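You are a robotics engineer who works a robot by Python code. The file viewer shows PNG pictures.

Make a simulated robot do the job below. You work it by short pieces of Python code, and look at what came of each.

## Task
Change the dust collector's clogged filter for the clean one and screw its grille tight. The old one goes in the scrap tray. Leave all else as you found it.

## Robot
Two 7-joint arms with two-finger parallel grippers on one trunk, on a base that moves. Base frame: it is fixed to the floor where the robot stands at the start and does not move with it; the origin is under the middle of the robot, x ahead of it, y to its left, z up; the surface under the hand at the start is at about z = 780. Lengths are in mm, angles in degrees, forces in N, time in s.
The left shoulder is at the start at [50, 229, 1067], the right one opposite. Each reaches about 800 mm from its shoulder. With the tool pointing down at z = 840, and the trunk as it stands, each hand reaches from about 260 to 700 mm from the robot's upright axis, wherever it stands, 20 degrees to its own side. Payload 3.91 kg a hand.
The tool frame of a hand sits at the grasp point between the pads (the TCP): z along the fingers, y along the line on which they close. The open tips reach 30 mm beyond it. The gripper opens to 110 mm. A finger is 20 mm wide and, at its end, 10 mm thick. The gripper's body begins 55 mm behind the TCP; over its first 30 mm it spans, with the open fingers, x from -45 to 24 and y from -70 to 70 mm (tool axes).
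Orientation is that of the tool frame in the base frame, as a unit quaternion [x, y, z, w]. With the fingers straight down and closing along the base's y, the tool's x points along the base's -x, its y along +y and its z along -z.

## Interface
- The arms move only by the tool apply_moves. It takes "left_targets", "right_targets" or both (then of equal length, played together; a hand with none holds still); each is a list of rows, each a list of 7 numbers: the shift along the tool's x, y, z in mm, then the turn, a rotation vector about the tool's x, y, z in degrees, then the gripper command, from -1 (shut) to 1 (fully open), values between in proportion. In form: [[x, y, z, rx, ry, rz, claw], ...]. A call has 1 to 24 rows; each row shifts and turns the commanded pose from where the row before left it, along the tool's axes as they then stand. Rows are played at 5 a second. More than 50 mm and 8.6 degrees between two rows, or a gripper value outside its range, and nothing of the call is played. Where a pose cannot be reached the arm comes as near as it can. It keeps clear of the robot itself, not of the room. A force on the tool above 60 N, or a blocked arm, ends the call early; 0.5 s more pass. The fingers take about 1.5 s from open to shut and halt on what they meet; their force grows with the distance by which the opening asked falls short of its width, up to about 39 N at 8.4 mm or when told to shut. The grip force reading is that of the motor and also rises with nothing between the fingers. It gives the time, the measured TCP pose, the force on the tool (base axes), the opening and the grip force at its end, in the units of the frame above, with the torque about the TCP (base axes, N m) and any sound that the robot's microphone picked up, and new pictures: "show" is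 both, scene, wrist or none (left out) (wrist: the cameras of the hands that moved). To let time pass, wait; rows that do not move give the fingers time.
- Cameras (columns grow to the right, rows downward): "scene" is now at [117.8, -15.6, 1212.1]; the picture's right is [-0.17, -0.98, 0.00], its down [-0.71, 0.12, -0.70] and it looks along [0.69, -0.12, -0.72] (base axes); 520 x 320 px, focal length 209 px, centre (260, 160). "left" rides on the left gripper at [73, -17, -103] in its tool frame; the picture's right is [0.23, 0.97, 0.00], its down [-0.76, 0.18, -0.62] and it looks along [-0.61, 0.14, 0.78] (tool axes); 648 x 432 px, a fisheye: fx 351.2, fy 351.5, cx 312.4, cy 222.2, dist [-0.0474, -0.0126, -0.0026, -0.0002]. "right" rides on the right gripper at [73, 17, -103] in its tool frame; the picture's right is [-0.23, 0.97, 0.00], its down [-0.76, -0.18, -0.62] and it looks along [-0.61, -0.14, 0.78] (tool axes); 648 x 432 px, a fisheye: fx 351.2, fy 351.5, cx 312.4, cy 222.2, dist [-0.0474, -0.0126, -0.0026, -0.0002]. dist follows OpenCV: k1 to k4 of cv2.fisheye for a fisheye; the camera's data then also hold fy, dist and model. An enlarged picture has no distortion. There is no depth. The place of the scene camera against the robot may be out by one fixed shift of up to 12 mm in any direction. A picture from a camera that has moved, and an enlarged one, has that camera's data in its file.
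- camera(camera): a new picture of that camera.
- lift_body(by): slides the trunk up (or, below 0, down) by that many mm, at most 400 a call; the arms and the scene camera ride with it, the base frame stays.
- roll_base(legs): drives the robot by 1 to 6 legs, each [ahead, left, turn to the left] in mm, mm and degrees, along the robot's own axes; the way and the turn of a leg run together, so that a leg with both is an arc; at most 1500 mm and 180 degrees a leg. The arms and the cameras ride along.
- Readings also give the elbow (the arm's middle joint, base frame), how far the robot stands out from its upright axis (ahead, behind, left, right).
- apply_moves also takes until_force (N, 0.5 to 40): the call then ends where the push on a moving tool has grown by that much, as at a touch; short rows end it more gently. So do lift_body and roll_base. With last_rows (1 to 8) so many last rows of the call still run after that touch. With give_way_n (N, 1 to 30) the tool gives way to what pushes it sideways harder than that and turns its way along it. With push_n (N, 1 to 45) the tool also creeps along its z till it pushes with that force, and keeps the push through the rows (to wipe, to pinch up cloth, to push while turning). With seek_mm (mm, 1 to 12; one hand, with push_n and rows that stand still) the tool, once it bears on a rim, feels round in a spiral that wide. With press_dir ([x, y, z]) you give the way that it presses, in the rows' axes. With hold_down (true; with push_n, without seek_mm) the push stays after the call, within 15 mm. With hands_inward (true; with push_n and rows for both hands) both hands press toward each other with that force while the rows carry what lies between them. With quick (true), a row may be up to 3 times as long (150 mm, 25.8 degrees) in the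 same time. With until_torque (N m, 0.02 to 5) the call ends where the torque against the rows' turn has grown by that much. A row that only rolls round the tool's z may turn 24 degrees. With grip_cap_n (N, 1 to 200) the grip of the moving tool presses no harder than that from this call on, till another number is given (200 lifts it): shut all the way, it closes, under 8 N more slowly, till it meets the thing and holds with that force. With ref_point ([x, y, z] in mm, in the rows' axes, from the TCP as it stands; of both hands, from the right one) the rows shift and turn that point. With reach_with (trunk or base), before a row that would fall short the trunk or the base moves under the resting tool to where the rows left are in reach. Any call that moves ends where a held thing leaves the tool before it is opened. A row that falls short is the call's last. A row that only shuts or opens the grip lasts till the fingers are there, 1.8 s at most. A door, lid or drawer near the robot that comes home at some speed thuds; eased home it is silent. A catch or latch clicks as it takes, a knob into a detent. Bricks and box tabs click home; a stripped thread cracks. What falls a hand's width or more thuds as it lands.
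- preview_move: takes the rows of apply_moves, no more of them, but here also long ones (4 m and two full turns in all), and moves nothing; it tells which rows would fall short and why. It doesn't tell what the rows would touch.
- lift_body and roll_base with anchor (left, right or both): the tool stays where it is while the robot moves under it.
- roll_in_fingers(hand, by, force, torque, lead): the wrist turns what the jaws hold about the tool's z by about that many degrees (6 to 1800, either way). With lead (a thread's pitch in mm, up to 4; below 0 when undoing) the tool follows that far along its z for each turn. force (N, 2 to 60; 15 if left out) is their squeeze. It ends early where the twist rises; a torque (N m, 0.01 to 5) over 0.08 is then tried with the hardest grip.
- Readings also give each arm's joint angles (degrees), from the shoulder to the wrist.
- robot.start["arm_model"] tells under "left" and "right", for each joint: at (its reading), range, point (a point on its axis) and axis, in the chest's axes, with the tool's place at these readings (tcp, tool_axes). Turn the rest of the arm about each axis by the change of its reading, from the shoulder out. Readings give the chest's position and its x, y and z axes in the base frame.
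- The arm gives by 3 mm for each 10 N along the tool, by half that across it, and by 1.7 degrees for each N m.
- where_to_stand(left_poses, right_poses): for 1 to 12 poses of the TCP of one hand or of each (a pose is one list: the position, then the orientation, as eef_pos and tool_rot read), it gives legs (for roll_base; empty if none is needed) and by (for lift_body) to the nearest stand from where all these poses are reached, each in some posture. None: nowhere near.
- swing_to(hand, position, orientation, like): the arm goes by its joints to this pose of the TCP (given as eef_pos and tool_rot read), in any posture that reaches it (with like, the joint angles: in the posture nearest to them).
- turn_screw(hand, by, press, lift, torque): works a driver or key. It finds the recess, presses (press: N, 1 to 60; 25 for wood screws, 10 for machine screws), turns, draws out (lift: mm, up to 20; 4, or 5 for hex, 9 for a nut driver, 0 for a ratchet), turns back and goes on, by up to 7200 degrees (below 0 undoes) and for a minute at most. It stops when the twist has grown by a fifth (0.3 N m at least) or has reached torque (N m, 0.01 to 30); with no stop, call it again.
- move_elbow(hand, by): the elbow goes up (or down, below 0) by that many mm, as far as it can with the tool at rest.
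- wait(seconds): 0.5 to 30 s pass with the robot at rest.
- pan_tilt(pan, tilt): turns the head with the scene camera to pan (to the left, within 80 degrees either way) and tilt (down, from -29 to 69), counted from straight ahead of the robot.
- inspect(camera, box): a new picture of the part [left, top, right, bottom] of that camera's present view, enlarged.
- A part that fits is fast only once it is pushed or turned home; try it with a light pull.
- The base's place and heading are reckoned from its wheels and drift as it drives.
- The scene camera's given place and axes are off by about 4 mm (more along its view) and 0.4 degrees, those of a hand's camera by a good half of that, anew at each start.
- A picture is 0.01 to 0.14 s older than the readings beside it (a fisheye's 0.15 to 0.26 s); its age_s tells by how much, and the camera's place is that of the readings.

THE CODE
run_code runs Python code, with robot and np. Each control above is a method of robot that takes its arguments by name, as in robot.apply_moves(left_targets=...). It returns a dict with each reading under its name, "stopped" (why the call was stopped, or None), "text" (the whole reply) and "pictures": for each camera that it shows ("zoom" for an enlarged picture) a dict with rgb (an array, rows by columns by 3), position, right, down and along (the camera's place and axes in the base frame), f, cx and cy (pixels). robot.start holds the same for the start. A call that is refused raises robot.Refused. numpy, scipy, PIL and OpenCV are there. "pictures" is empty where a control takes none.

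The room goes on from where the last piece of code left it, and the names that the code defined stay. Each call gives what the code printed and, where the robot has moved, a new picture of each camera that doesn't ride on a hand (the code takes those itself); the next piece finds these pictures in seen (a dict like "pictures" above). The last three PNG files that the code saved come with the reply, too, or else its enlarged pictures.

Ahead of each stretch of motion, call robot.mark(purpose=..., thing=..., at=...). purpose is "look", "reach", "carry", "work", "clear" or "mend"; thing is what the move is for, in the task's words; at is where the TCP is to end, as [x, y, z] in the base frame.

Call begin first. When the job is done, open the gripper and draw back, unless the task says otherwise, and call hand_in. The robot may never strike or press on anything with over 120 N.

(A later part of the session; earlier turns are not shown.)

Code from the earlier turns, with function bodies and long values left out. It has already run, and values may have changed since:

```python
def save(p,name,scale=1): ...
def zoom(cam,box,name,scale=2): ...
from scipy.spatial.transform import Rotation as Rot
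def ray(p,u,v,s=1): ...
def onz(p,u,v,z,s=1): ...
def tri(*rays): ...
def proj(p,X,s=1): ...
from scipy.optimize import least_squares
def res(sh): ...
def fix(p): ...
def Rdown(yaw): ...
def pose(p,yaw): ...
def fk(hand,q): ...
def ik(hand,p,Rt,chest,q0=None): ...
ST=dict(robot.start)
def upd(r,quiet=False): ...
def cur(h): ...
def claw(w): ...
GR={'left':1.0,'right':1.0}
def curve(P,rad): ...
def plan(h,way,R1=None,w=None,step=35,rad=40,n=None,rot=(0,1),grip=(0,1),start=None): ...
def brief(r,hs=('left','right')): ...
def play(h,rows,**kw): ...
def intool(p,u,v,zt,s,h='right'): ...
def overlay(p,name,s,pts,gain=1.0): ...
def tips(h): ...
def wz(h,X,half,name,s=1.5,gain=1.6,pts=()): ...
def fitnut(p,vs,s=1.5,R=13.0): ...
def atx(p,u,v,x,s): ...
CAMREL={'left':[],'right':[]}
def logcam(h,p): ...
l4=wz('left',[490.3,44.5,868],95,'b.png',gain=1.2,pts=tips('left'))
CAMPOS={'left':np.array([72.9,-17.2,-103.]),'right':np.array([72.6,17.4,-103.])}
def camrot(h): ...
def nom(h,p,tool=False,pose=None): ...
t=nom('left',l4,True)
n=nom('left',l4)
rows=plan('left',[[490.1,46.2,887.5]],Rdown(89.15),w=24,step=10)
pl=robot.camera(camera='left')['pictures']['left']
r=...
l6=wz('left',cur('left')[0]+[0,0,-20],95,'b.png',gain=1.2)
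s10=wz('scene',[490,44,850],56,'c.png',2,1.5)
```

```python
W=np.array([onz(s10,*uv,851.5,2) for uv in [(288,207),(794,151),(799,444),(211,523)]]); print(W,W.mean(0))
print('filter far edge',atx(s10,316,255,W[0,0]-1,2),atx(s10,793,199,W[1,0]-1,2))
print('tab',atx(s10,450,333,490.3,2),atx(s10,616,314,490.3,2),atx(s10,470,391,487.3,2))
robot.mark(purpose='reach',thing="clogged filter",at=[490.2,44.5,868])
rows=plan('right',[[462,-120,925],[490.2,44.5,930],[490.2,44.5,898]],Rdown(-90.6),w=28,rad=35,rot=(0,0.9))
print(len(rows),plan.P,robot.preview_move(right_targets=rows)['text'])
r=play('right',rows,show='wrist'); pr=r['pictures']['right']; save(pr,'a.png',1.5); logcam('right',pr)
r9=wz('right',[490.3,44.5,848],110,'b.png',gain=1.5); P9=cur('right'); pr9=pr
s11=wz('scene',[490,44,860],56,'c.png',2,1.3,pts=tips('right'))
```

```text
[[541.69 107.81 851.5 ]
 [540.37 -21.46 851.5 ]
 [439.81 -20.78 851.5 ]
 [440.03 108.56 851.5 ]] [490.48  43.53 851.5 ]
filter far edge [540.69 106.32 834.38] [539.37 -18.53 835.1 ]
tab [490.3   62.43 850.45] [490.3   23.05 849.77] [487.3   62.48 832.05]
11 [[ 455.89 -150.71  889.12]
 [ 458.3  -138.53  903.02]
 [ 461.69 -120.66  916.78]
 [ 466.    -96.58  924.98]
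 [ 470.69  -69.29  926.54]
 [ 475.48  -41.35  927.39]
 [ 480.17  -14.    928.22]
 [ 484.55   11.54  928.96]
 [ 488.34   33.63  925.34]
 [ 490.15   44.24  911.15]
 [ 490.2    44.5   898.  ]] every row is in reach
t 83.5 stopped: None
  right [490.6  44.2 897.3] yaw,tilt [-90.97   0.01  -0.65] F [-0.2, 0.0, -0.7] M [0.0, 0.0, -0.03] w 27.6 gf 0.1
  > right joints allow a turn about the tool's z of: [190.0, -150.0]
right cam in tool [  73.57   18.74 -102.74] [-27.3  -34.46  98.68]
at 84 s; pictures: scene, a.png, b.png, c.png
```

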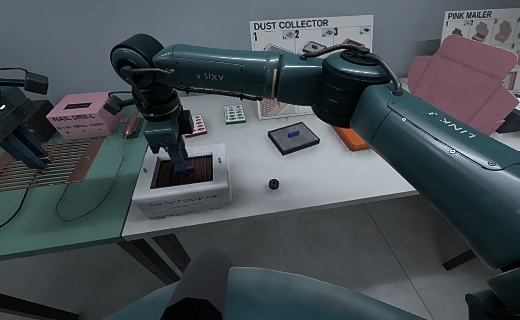

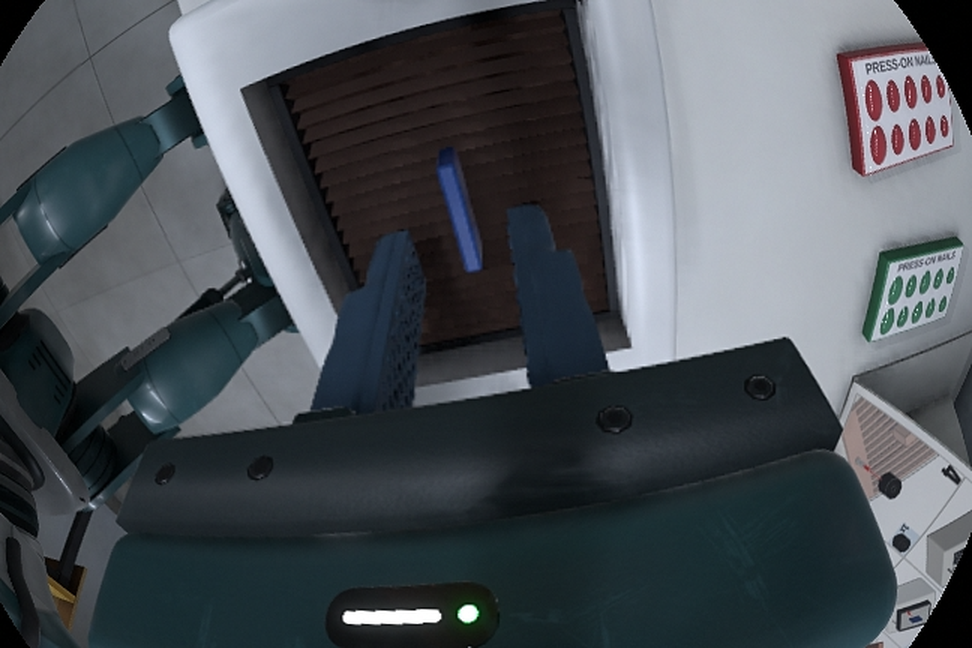

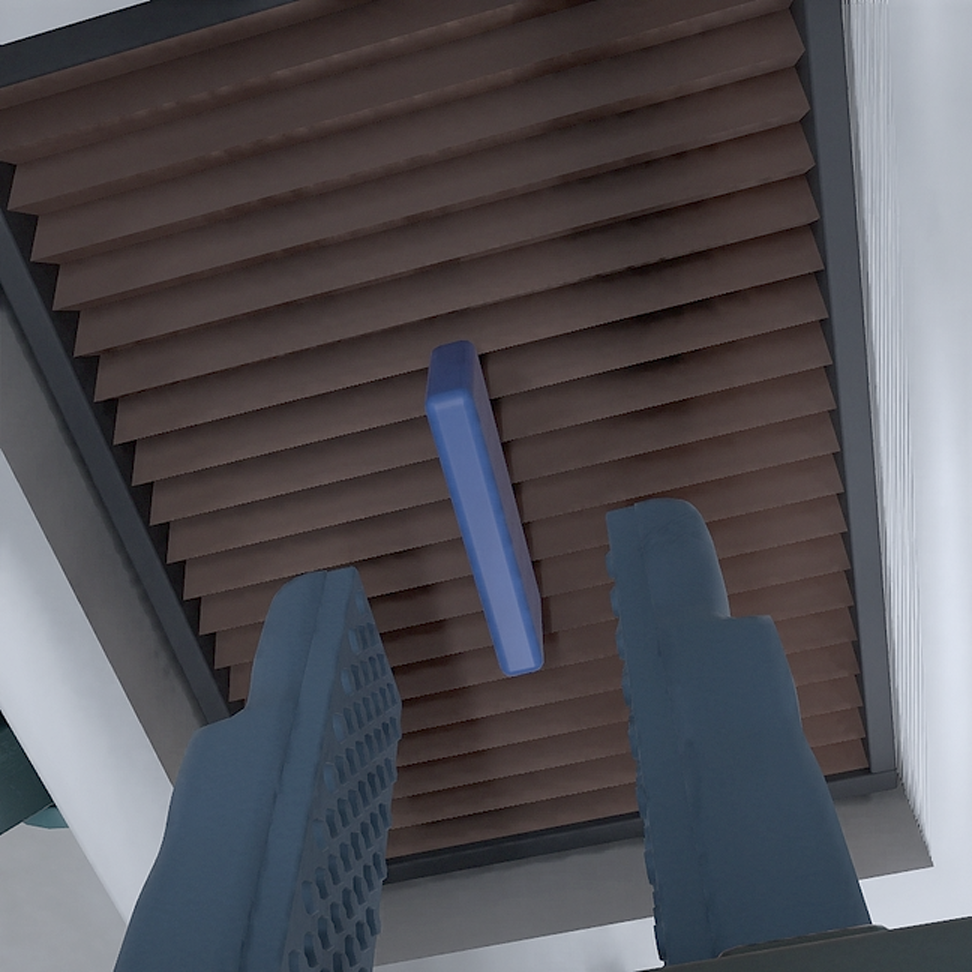

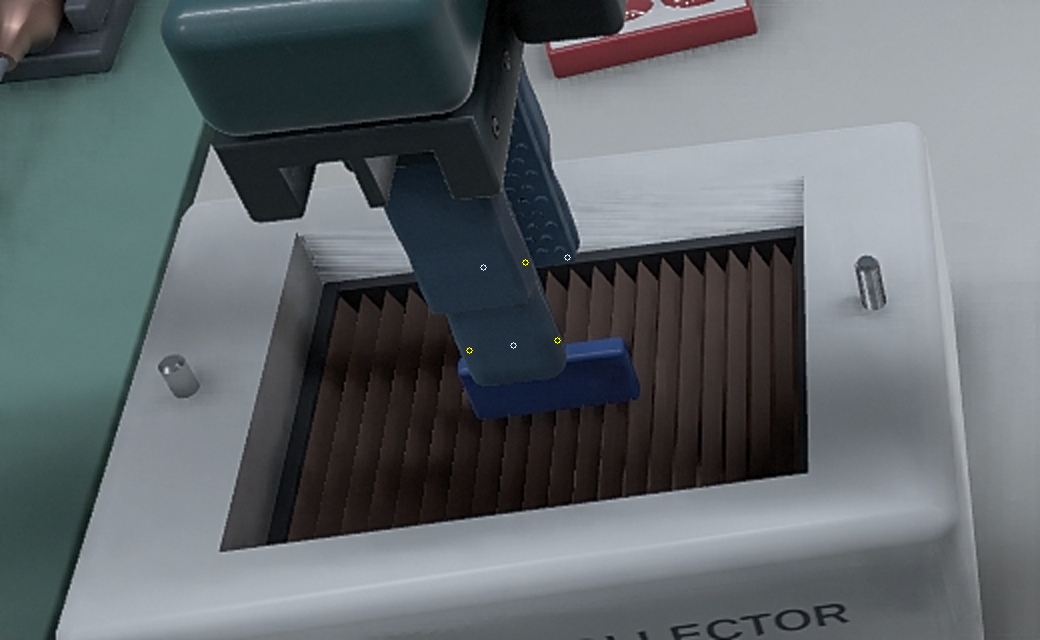

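```python
t=nom('right',r9,True)
print('tips',[onz(t,*uv,30,1.5) for uv in [(356,567),(607,511),(402,703)]])
n=nom('right',r9)
for z in (848,850):
    a,b=onz(n,449,392,z,1.5),onz(n,524,673,z,1.5); print('tab',a,b,(a+b)/2,np.linalg.norm(a-b),np.degrees(np.arctan2(-(a-b)[0],(a-b)[1])))
print('frame outer +x',[onz(n,*uv,834,1.5) for uv in [(841,0),(897,786)]])
print('frame inner +x',[onz(n,*uv,834,1.5) for uv in [(804,0),(872,772)]])
print('frame -y',[onz(n,*uv,834,1.5) for uv in [(390,883),(640,836)]])
npr=nom('right',pr9)
print('well',[onz(npr,*uv,851.5,1.5) for uv in [(241,89),(631,348),(418,387)]], onz(n,932,866,851.5,1.5))
r10=zoom('right',[140,0,440,280],'a.png',1.5); overlay(r10,'a.png',1.5,[],1.6)
```

```text
tips [array([  9.57, -14.64,  30.  ]), array([ 9.83, 13.84, 30.  ]), array([ -8.94, -14.6 ,  30.  ])]
tab [488.97  63.37 848.  ] [488.38  23.67 848.  ] [488.68  43.52 848.  ] 39.70260710578011 -0.8502241579805022
tab [489.24  64.08 850.  ] [488.66  24.91 850.  ] [488.95  44.5  850.  ] 39.178389150446925 -0.8502241579805432
frame outer +x [array([539.4 ,  89.22, 834.  ]), array([538.71, -19.87, 834.  ])]
frame inner +x [array([535.55,  90.19, 834.  ]), array([535.08, -16.11, 834.  ])]
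frame -y [array([454.9 , -19.82, 834.  ]), array([497.43, -20.02, 834.  ])]
well [array([437.28, 108.4 , 851.5 ]), array([539.15, -21.58, 851.5 ]), array([454.02, -20.95, 851.5 ])] [539.72 -21.78 851.5 ]
at 84 s; pictures: a.png
```

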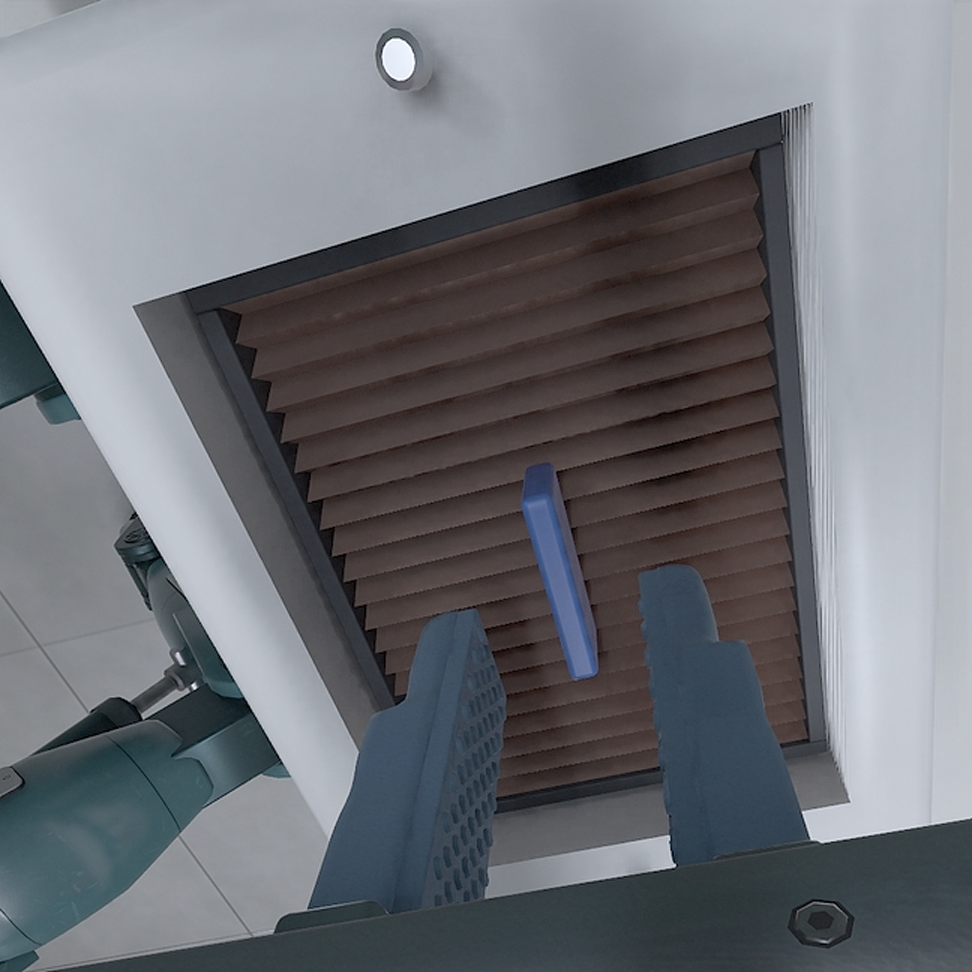

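```python
CAMPOS['right']+=np.array([-0.35,0.35,0])
n=nom('right',r10); r10n=n
print('well',[onz(n,*uv,851.5,1.5) for uv in [(133,306),(813,102),(850,802)]])
print('filter',[onz(n,*uv,834,1.5) for uv in [(196,314),(783,144),(828,751),(386,708)]])
print('pin',onz(n,398,59,860,1.5))
robot.mark(purpose='reach',thing="clogged filter",at=[489.3,43.7,866.5])
rows=plan('right',[[489.3,43.7,866.5]],Rdown(-90.6),w=18,step=11)
r=play('right',rows+[[0,0,0,0,0,0,-1]],grip_cap_n=22)
GRIP_F=cur('right')
r11=zoom('right',[140,0,440,280],'a.png',1.5); overlay(r11,'a.png',1.5,[],1.6); logcam('right',r11)
pr11=robot.camera(camera='right')['pictures']['right']
s12=wz('scene',[490,44,850],56,'c.png',2,1.5,pts=tips('right'))
```

```text
well [array([437.35, 108.13, 851.5 ]), array([540.98, 107.59, 851.5 ]), array([540.24, -22.11, 851.5 ])]
filter [array([438.71, 103.28, 834.  ]), array([539.77, 102.38, 834.  ]), array([539.38, -20.46, 834.  ]), array([439.36,  17.88, 834.  ])]
pin [489.05 125.05 860.  ]
t 85.5 stopped: None
  right [489.8  45.  868.7] yaw,tilt [-90.32  -0.16   0.16] F [0.3, -0.5, 3.5] M [0.0, 0.01, -0.02] w 5.2 gf 23.8
  > right joints allow a turn about the tool's z of: [190.0, -150.0]
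right cam in tool [  72.28   16.18 -102.85] [-27.24 -34.48  98.74]
at 86 s; pictures: scene, a.png, c.png
```

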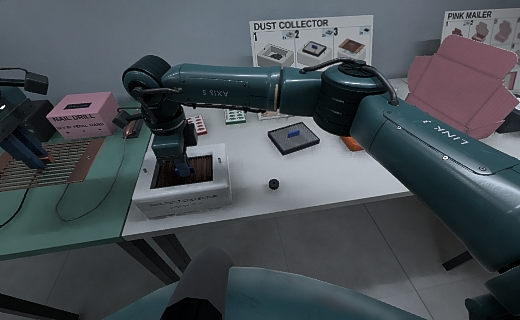

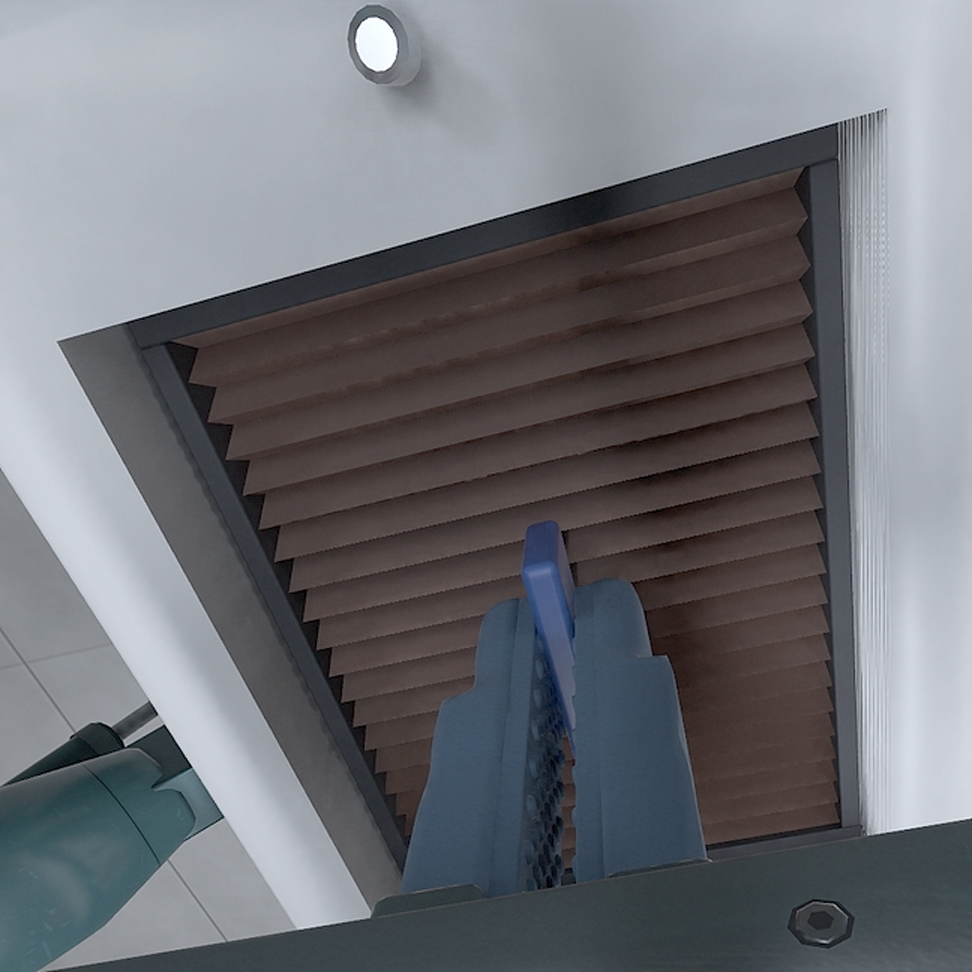

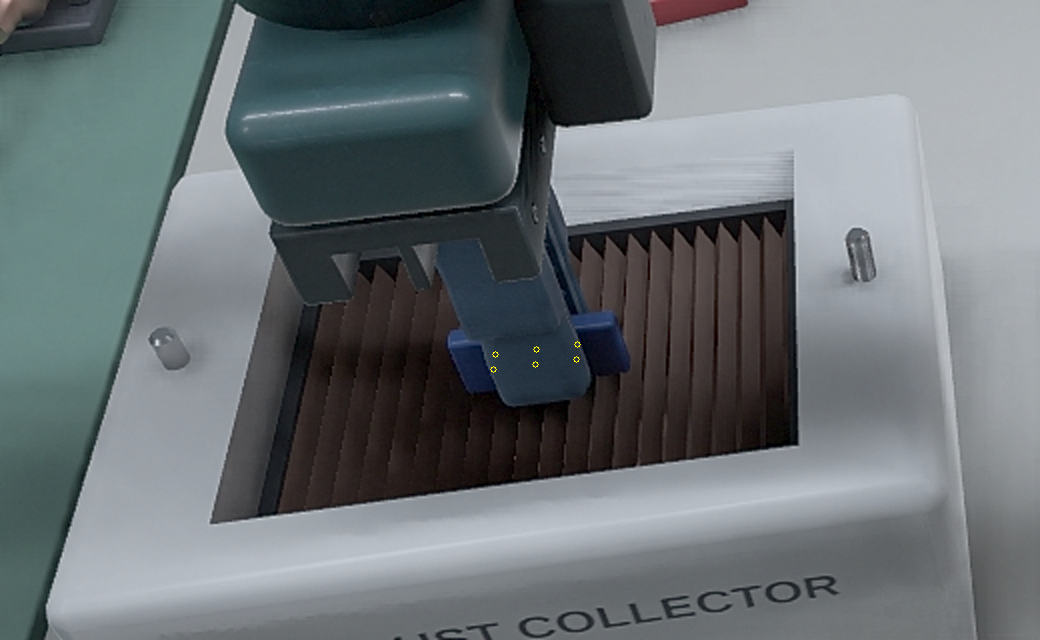

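```python
def meas(h): return np.array(ST[h+'_eef_pos'],float),Rot.from_quat(ST[h+'_tool_rot'])
EST={'right':[(np.array([489.3,43.7,866.5])+meas('right')[0])/2,Rot.concatenate([Rdown(-90.6),meas('right')[1]]).mean(),2],
     'left':[(np.array([490,295,945])+meas('left')[0])/2,meas('left')[1],2]}
GRIP_F=tuple(EST['right'][:2])
def cur(h): return EST[h][0].copy(),EST[h][1]
def fuse(h):
    p,R,k=EST[h]; k=min(k+1,4); pm,Rm=meas(h)
    EST[h]=[p+(pm-p)/k,R*Rot.from_rotvec((R.inv()*Rm).as_rotvec()/k),k]
def play(h,rows,**kw):
    r=robot.apply_moves(**{h+'_targets':rows},**kw); upd(r,True); GR[h]=rows[-1][6]; brief(r,(h,))
    p,R,k=EST[h]; path=[(p,R)]
    for w in rows:
        for j in range(10): path.append((p+R.apply(np.array(w[:3])*(j+1)/10),R*Rot.from_rotvec(np.array(w[3:6])*(j+1)/10,degrees=True)))
        p,R=path[-1]
    if r['stopped']:
        pm,_=meas(h); p,R=min(path,key=lambda a:np.linalg.norm(a[0]-pm))
    if 'push_n' in kw or 'give_way_n' in kw: k=0
    EST[h]=[p,R,k]; fuse(h)
    print('   est',EST[h][0],(EST[h][1]*Rdown(0).inv()).as_euler('zyx',degrees=True))
    return r
robot.mark(purpose='carry',thing="clogged filter",at=[613,-494,835])
p0,R0=cur('right')
r=play('right',plan('right',[p0+[0,0,40]],step=6),until_force=10)
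if r['stopped'] is None:
    p0,R0=cur('right')
    rows=plan('right',[[p0[0],p0[1],955],[613,-494,925],[613,-494,872]],Rdown(-87.6),step=48,rad=25)
    print(len(rows),plan.P[:4],robot.preview_move(right_targets=rows)['text'])
    r=play('right',rows,show='wrist'); pr=r['pictures']['right']; save(pr,'a.png',1.5); logcam('right',pr)
s13=wz('scene',[613,-494,810],56,'b.png',2,1.3)
s14=wz('scene',[490,44,850],56,'c.png',2,1.5)
```

```text
t 87.7 stopped: None
  right [488.3  43.7 907.6] yaw,tilt [-90.16  -0.     0.16] F [-0.2, -0.8, -1.1] M [0.02, -0.03, -0.01] w 5.2 gf 23.6
  > right joints allow a turn about the tool's z of: [190.0, -150.0]
   est [489.13  44.13 907.6 ] [-90.36  -0.05   0.11]
17 [[489.13  44.13 927.88]
 [491.37  34.43 951.04]
 [498.49   3.46 952.73]
 [506.76 -32.44 950.73]] every row is in reach
t 91.7 stopped: None
  right [ 613.  -495.8  868.4] yaw,tilt [-87.32  -0.16   0.17] F [-0.1, -0.4, -0.2] M [0.02, 0.02, 0.01] w 5.2 gf 23.8
  > right joints allow a turn about the tool's z of: [260.0, -80.0]
   est [ 613.   -494.45  871.1 ] [-87.53  -0.04   0.04]
right cam in tool [  73.16   17.04 -101.04] [-27.36 -34.42  98.69]
at 92 s; pictures: scene, a.png, b.png, c.png
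```

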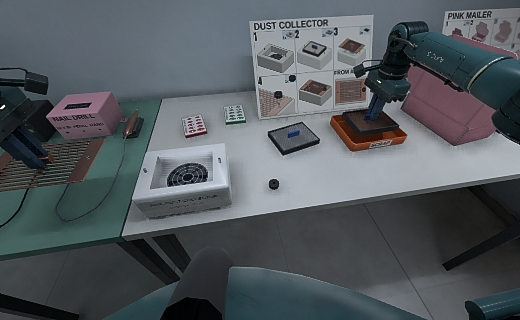

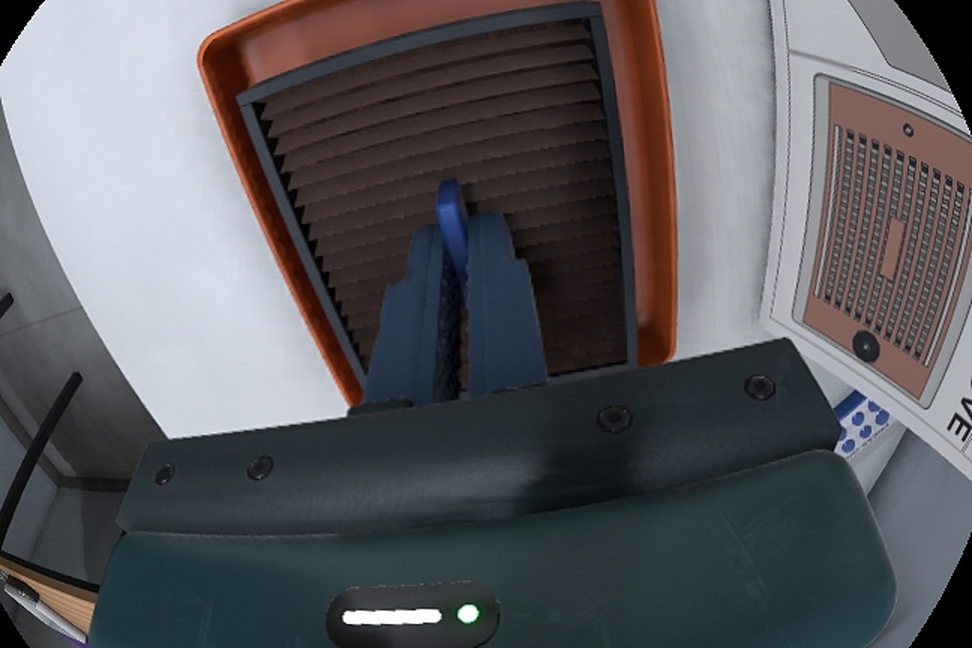

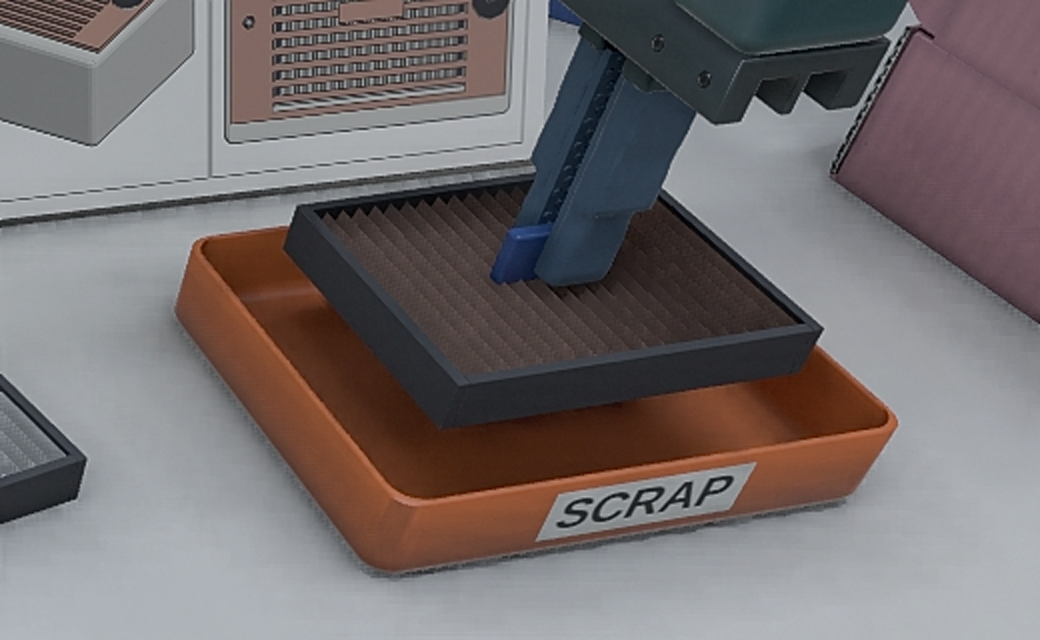

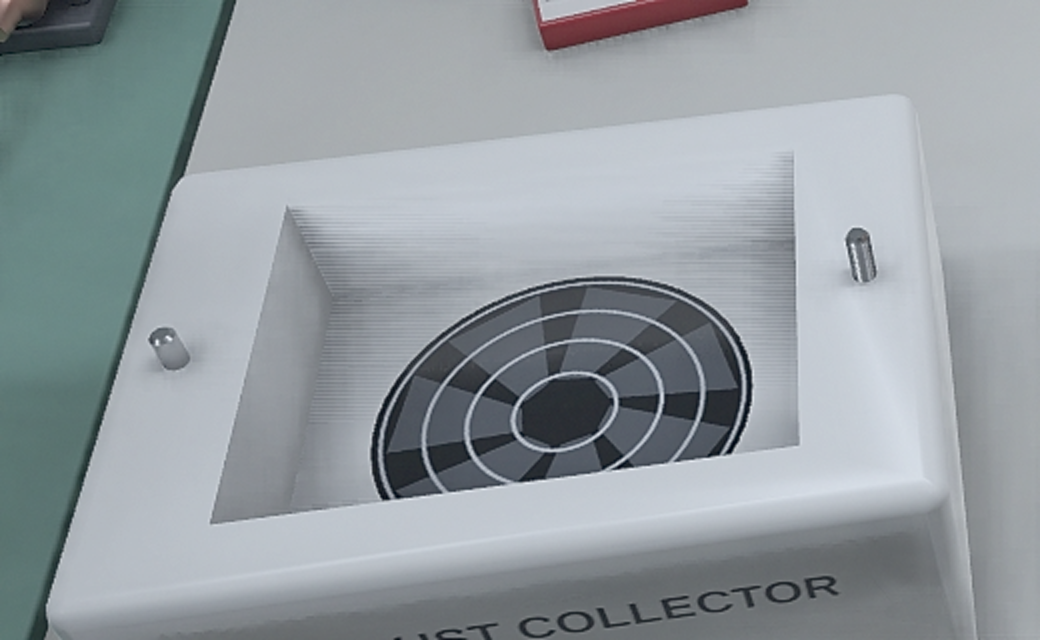

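```python
n=nom('right',pr); print([onz(n,*uv,810,1.5) for uv in [(197,50),(676,362),(350,402),(660,20)]])
r12=zoom('right',[140,0,440,280],'a.png',1.5); overlay(r12,'a.png',1.5,[],1.6)
p0,R0=cur('right')
r=play('right',[[0,0,d,0,0,0,-1] for d in (5,5,5,5,5,4,3,2.5,2.5,2.5,2.5,2.5)],until_force=3)
s15=wz('scene',[619,-257,800],42,'b.png',2,1.3)
s13=wz('scene',[613,-494,810],56,'c.png',2,1.3)
```

```text
[array([ 536.73, -414.54,  810.  ]), array([ 691.02, -582.51,  810.  ]), array([ 542.82, -578.91,  810.  ]), array([ 685.39, -437.69,  810.  ])]
t 94.5 stopped: stopped in row 12 (right hand): the force on the tool changed by as much as was asked; the commanded pose now lies on the row's line, as far along as the tool got
  right [ 613.2 -493.9  832.3] yaw,tilt [-87.41  -0.08   0.24] F [-0.1, 0.4, 0.2] M [-0.02, -0.02, 0.0] w 5.2 gf 23.7
  > right joints allow a turn about the tool's z of: [260.0, -80.0]
  > stopped in row 12 (right hand): the force on the tool changed by as much as was asked; the commanded pose now lies on the row's line, as far along as the tool got
   est [ 613.07 -494.29  832.34] [-87.5   -0.05   0.09]
at 95 s; pictures: scene, a.png, b.png, c.png
```

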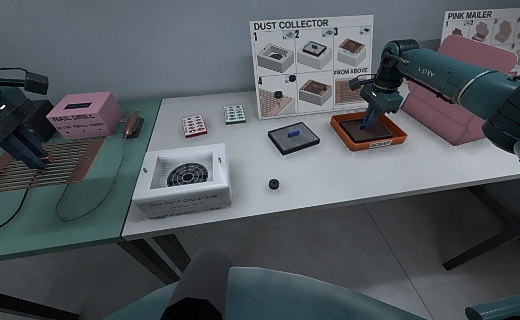

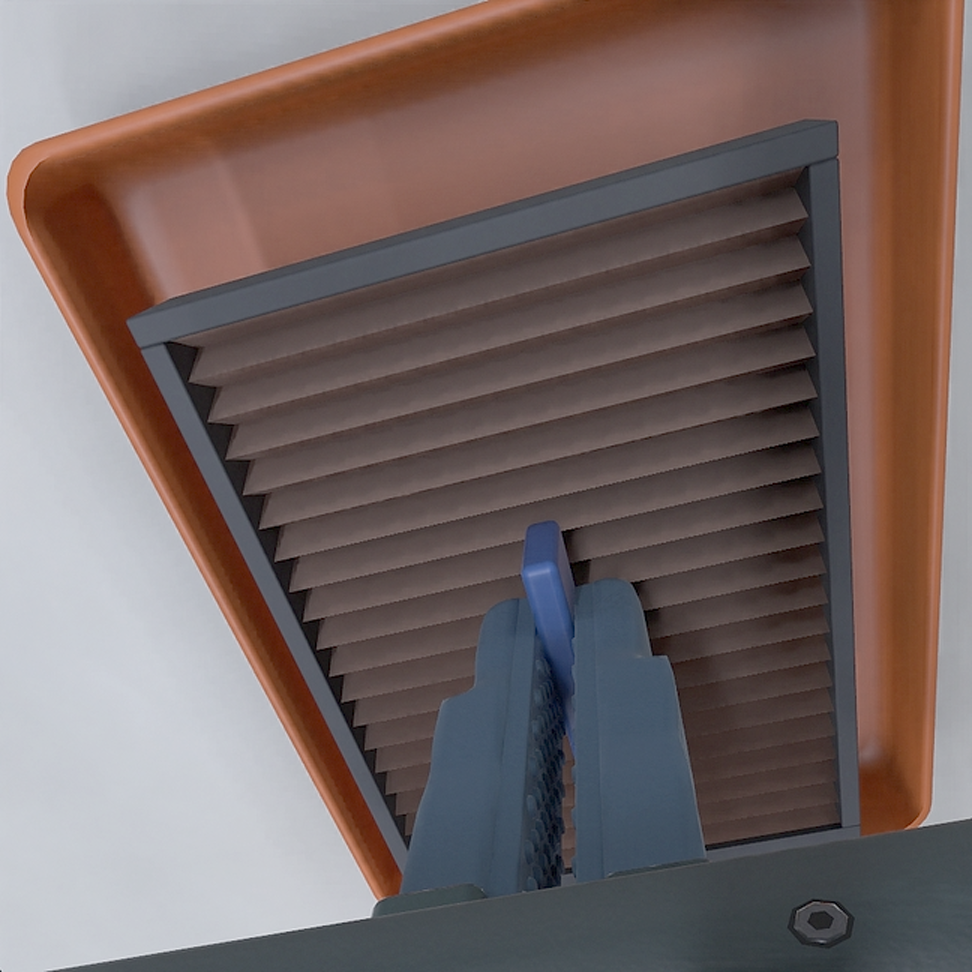

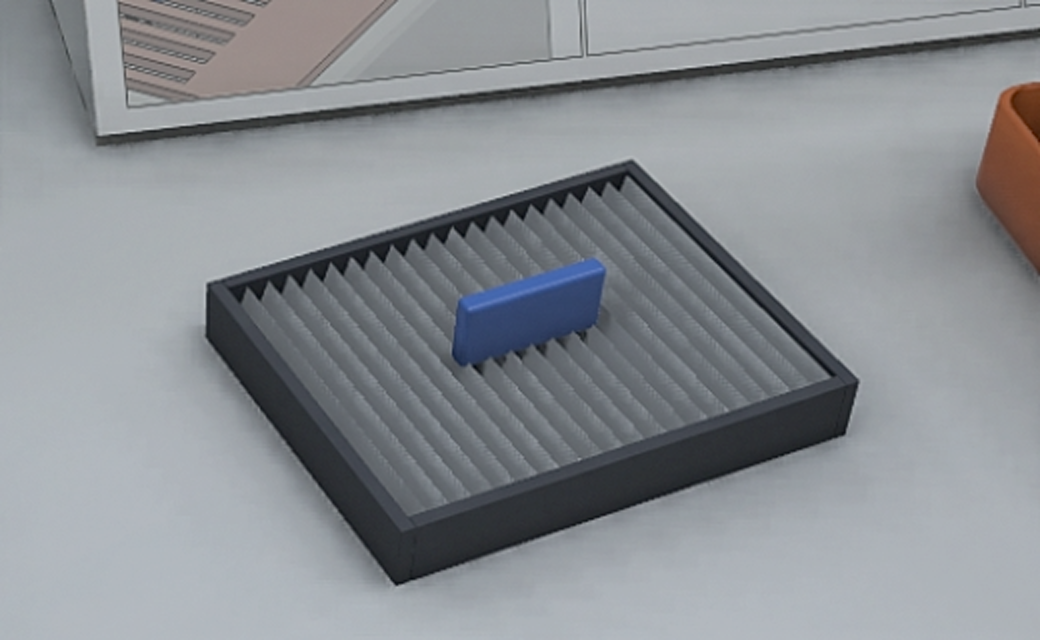

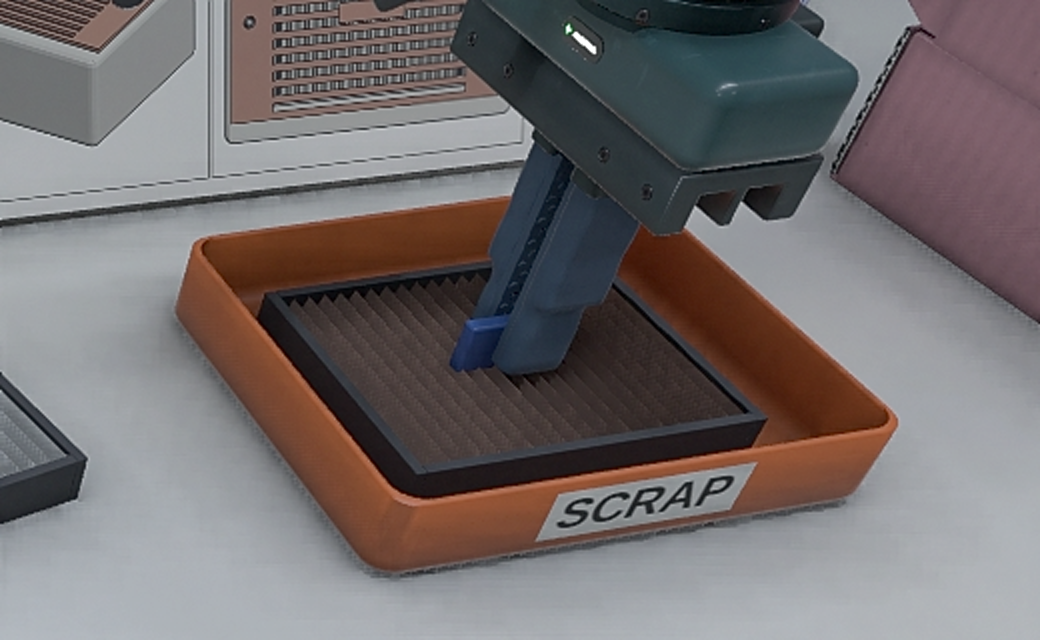

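```python
F=np.array([onz(s15,*uv,798,2) for uv in [(208,284),(631,159),(859,382),(400,531)]]); fc=F.mean(0)
d=F[0]-F[1]+F[3]-F[2]; fy=np.degrees(np.arctan2(-d[0],d[1])); print(F,fc,fy)
p0,R0=cur('right')
robot.mark(purpose='clear',thing="clogged filter",at=list(p0))
r=play('right',[[0,0,0,0,0,0,claw(24)]])
robot.mark(purpose='reach',thing="clean filter",at=[fc[0],fc[1],830])
rows=plan('right',[[p0[0],p0[1],880],[fc[0],fc[1],880],[fc[0],fc[1],860]],Rdown(fy-90),step=38,rad=25,rot=(0.2,0.9))
r=play('right',rows,show='wrist'); pr=r['pictures']['right']; save(pr,'a.png',1.5); logcam('right',pr)
r13=zoom('right',[140,0,440,280],'b.png',1.5); overlay(r13,'b.png',1.5,[],1.3)
```

```text
[[ 651.93 -184.91  798.  ]
 [ 684.68 -306.44  798.  ]
 [ 587.28 -332.1   798.  ]
 [ 555.9  -209.86  798.  ]] [ 619.95 -258.33  798.  ] 14.73798237601669
t 95.3 stopped: None
  right [ 613.2 -494.   832.1] yaw,tilt [-87.41  -0.08   0.24] F [0.1, 0.9, 0.2] M [-0.01, 0.02, 0.02] w 23.9 gf 0.0
  > left_mean force: [0.15, 0.07, -1.04]
  > right_mean force: [0.0, 0.18, 0.18]
  > right joints allow a turn about the tool's z of: [260.0, -80.0]
   est [ 613.1  -494.22  832.28] [-87.48  -0.06   0.13]
t 97.8 stopped: None
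  right [ 621.8 -257.8  858.6] yaw,tilt [-75.46   0.02   0.16] F [-0.8, -0.2, 0.3] M [-0.01, -0.02, -0.03] w 23.9 gf 0.0
  > right joints allow a turn about the tool's z of: [240.0, -100.0]
   est [ 620.41 -258.2   859.65] [-75.31   0.01   0.04]
right cam in tool [  73.45   18.2  -102.7 ] [-27.2  -34.53  98.91]
at 98 s; pictures: scene, a.png, b.png
```

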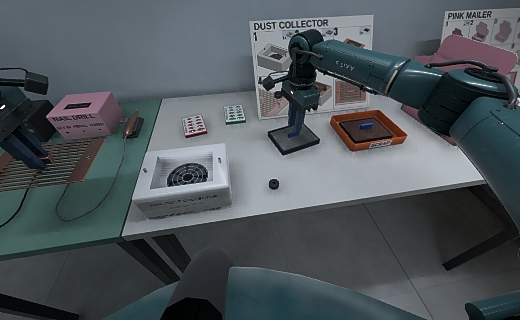

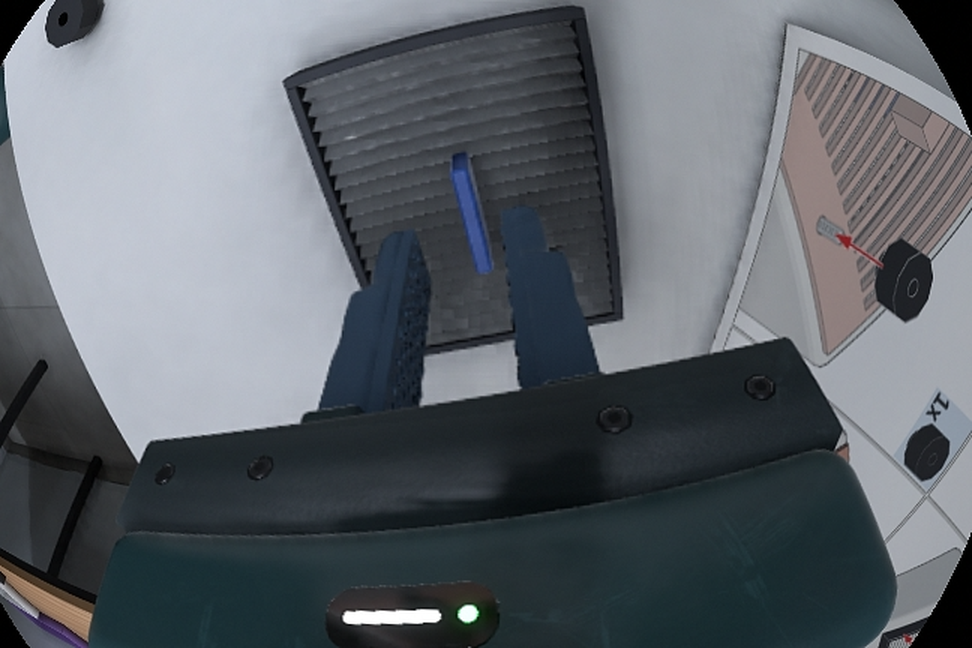

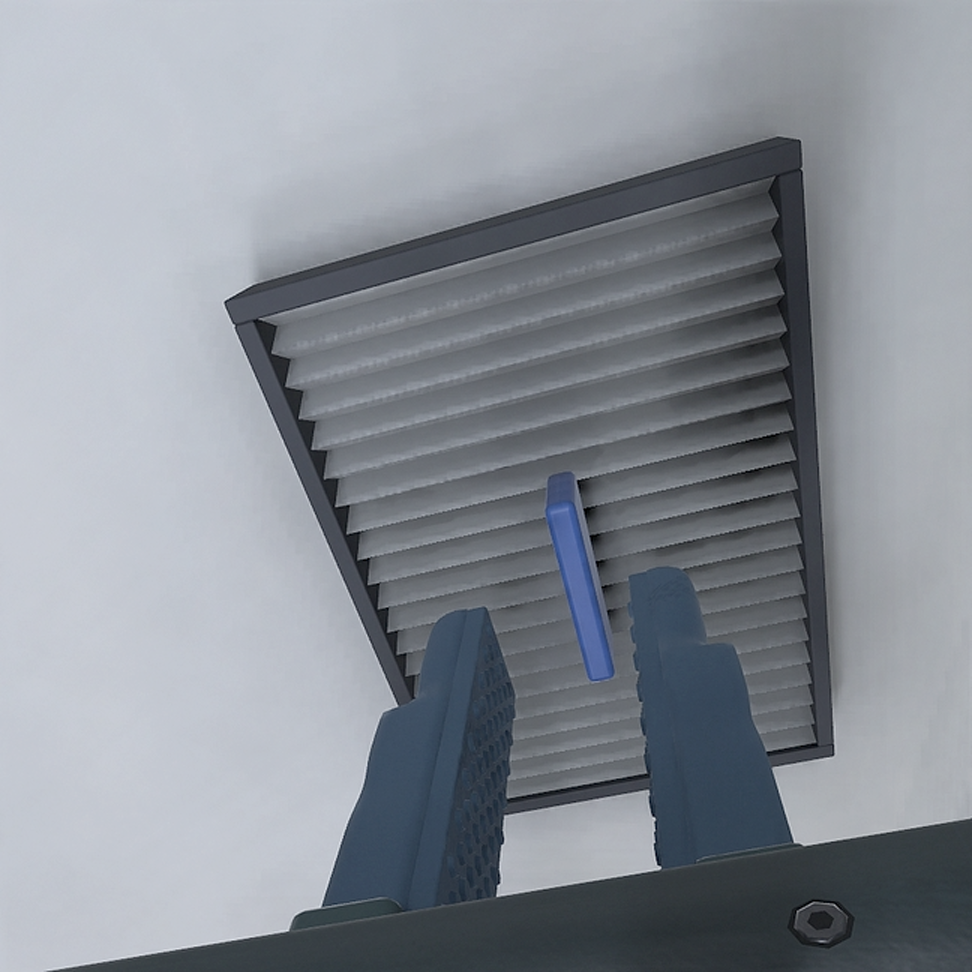

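```python
def fitrect(p,uvs,corners,z0,s=1.5):
    # level rectangle in the tool frame: x,y,z,angle
    def f(q):
        R=Rot.from_euler('z',q[3],degrees=True)
        return np.concatenate([proj(p,q[:3]+R.apply([*c,0]),s)-uv for c,uv in zip(corners,uvs)])
    s_=least_squares(f,[0,0,z0,0]); return s_.x,s_.fun
t12=nom('right',r12,True); t13=nom('right',r13,True)
uv12=[(127,321),(837,121),(860,835)]; uv13=[(224,302),(801,139),(833,754)]
print([onz(t12,*uv,32,1.5) for uv in uv12]); print([onz(t13,*uv,61.7,1.5) for uv in uv13])
FC=[(63,-50),(63,50),(-63,50)]
print('old in grip',*fitrect(t12,uv12,FC,32)); print('new',*fitrect(t13,uv13,FC,62))
WC=[(64.5,-51.5),(64.5,51.5),(-64.5,51.5)]
print('well from 897',*fitrect(nom('right',r10,True),[(133,306),(813,102),(850,802)],WC,46))
print('well in grip',*fitrect(nom('right',r11,True),[(56,341),(889,107)],WC[:2],16))
```

```text
[array([ 62.92, -49.84,  32.  ]), array([62.92, 49.31, 32.  ]), array([-61.32,  49.25,  32.  ])]
[array([ 59.72, -46.94,  61.7 ]), array([59.89, 50.74, 61.7 ]), array([-62.23,  50.45,  61.7 ])]
old in grip [-0.14 -0.41 33.45 -0.03] [ 0.71 -0.34 -0.74 -0.4   0.18  1.21]
new [-3.47  1.52 66.28 -0.06] [ 0.72 -0.95 -1.29  0.06  1.    1.25]
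well from 897 [-0.14 -1.76 44.93 -0.66] [ 1.38 -1.11 -1.79 -0.44  0.96  2.39]
well in grip [-0.5  -0.37 15.97  0.03] [ 0.  0.  0. -0.]
at 98 s; pictures: none, as the robot has not moved
```

```python
p0,R0=cur('right'); tgt=p0+R0.apply([-3.0,1.9,31.5])
robot.mark(purpose='reach',thing="clean filter",at=list(tgt))
rows=plan('right',[tgt],w=18,step=11)
r=play('right',rows+[[0,0,0,0,0,0,-1]],grip_cap_n=22)
r14=zoom('right',[140,0,440,280],'b.png',1.5); overlay(r14,'b.png',1.5,[],1.3); logcam('right',r14)
```

```text
t 100.3 stopped: None
  right [ 623.9 -261.   828.2] yaw,tilt [-75.46   0.09   0.07] F [0.8, -0.4, 0.7] M [0.01, 0.0, 0.02] w 4.5 gf 38.8
  > right joints allow a turn about the tool's z of: [240.0, -100.0]
   est [ 623.23 -260.7   828.16] [-75.35   0.03   0.05]
right cam in tool [  73.07   18.92 -102.68] [-27.38 -34.58  98.92]
at 100 s; pictures: scene, b.png
```

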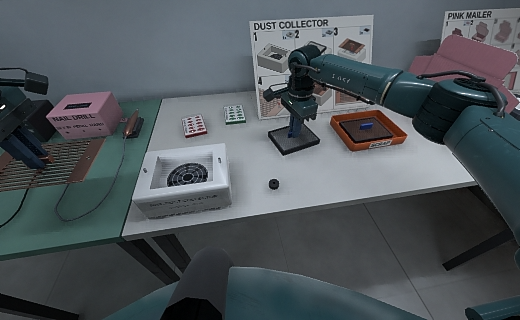

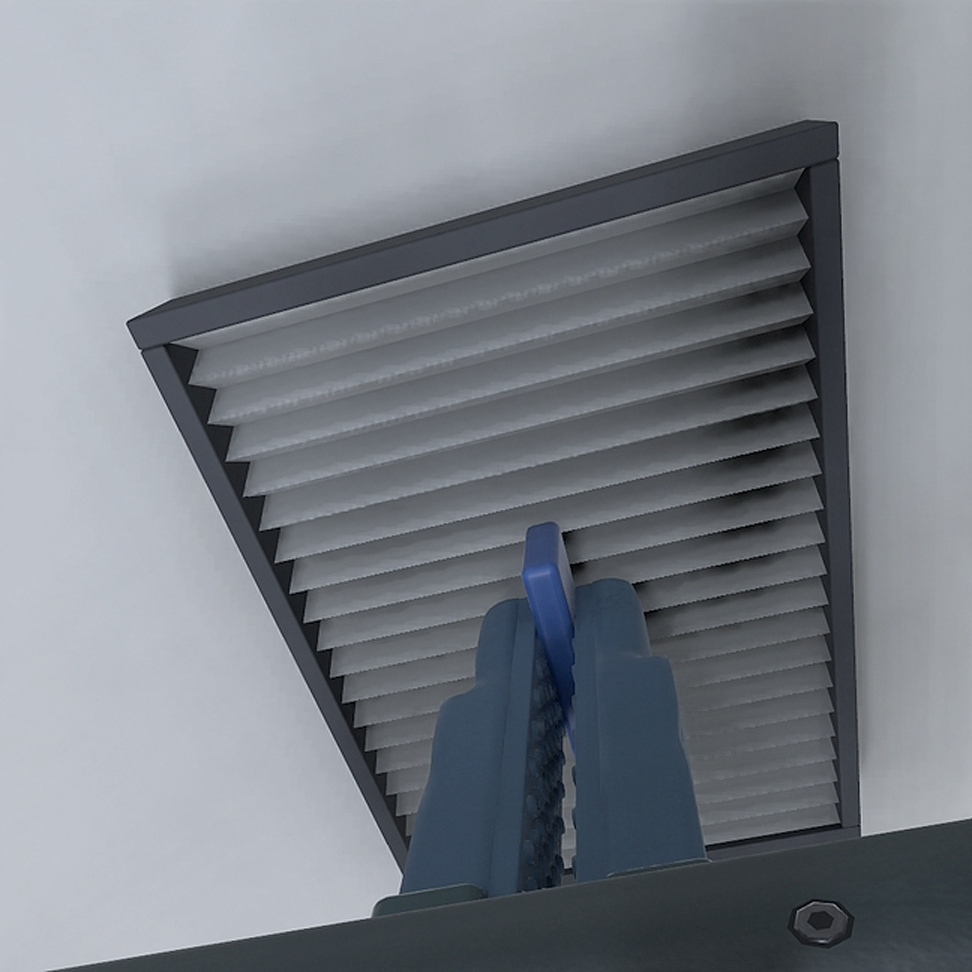

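```python
p0,R0=cur('right')
robot.mark(purpose='carry',thing="clean filter",at=[489.3,43.9,867])
rows=plan('right',[[p0[0],p0[1],885],[570,-140,942],[489.3,43.9,942],[489.3,43.9,912]],Rdown(-90.5),step=38,rad=25,rot=(0.15,0.85))
print(len(rows),plan.P)
r=play('right',rows)
r15=zoom('right',[140,0,440,280],'b.png',1.5); overlay(r15,'b.png',1.5,[],1.3); logcam('right',r15)
s16=wz('scene',[490,44,858],56,'c.png',2,1.5)
```

```text
14 [[ 623.23 -260.7   844.89]
 [ 622.98 -260.14  867.61]
 [ 617.22 -247.06  890.47]
 [ 605.61 -220.76  903.86]
 [ 592.73 -191.55  917.65]
 [ 579.11 -160.66  932.24]
 [ 564.42 -127.28  941.49]
 [ 549.25  -92.7   942.  ]
 [ 534.47  -59.03  942.  ]
 [ 520.5   -27.19  942.  ]
 [ 507.73    1.9   942.  ]
 [ 496.59   27.3   941.53]
 [ 489.72   42.94  928.64]
 [ 489.3    43.9   912.  ]]
t 103.5 stopped: None
  right [489.5  43.1 911.1] yaw,tilt [-90.65  -0.     0.16] F [0.5, -1.1, -0.8] M [-0.02, -0.01, -0.02] w 5.0 gf 24.2
  > right joints allow a turn about the tool's z of: [190.0, -150.0]
   est [489.35  43.7  911.77] [-90.54  -0.     0.04]
right cam in tool [  74.45   18.95 -102.97] [-27.24 -34.51  98.9 ]
at 104 s; pictures: scene, b.png, c.png
```

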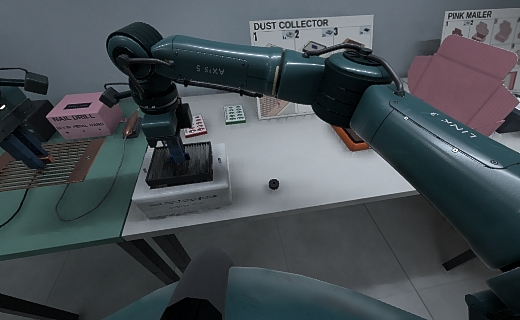

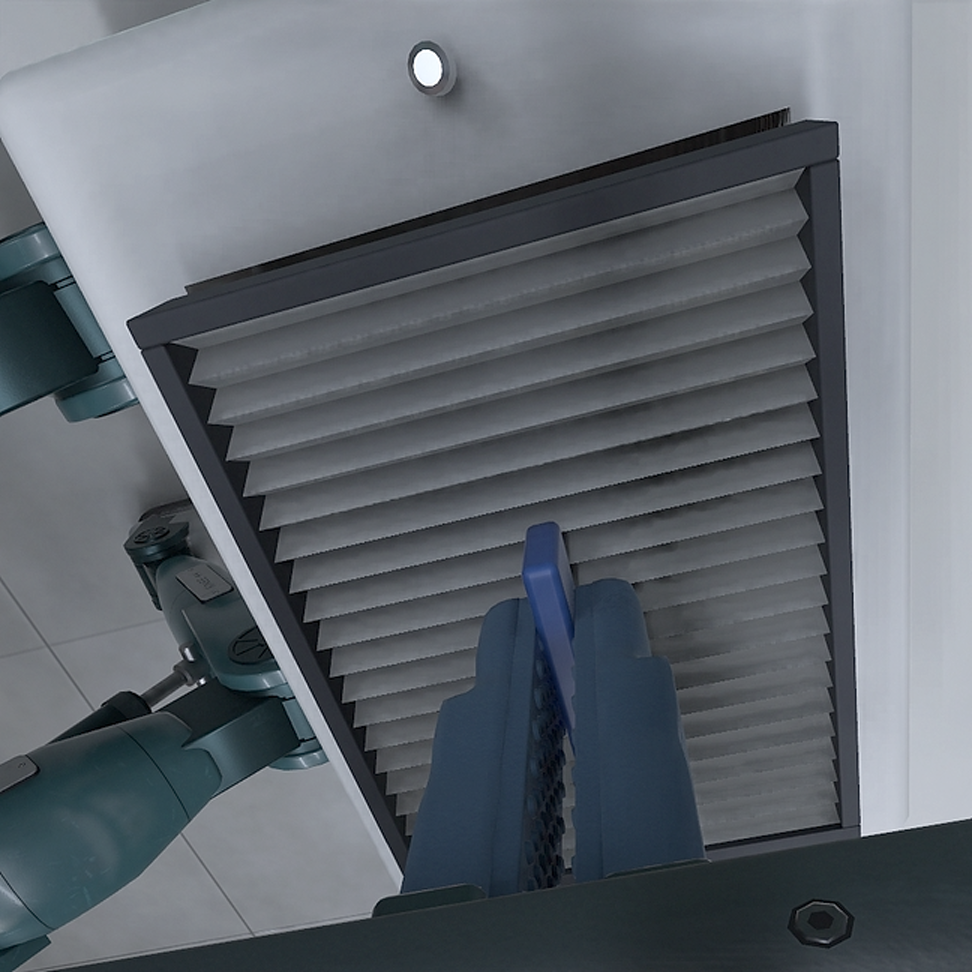

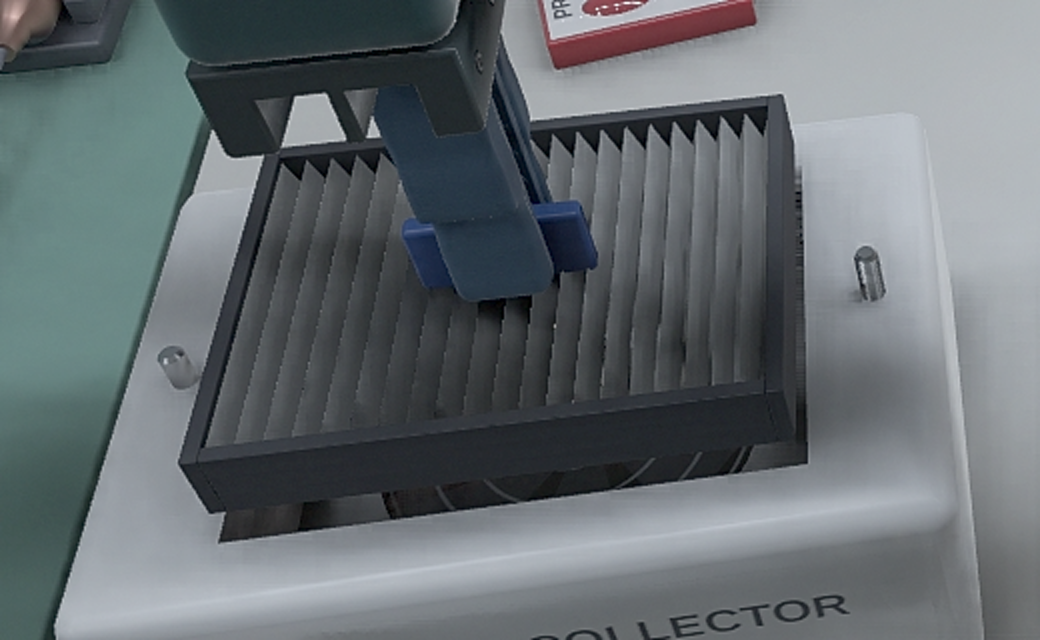

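```python
t15=nom('right',r15,True)
print('well now',*fitrect(t15,[(184,287),(790,107)],WC[:2],60))
print('filter bottom',*fitrect(t15,[(171,299),(806,120)],FC[:2],50))
print('pin',onz(t15,427,67,60.4-8.5,1.5),onz(nom('right',r11,True),376,44,16-8.5,1.5))
```

```text
well now [-0.83 -1.26 63.57 -0.46] [ 0. -0.  0. -0.]
filter bottom [-0.19 -0.75 50.67  0.11] [ 0.  0.  0. -0.]
pin [80.63 -1.59 51.9 ] [81.02 -0.35  7.5 ]
at 104 s; pictures: none, as the robot has not moved
```

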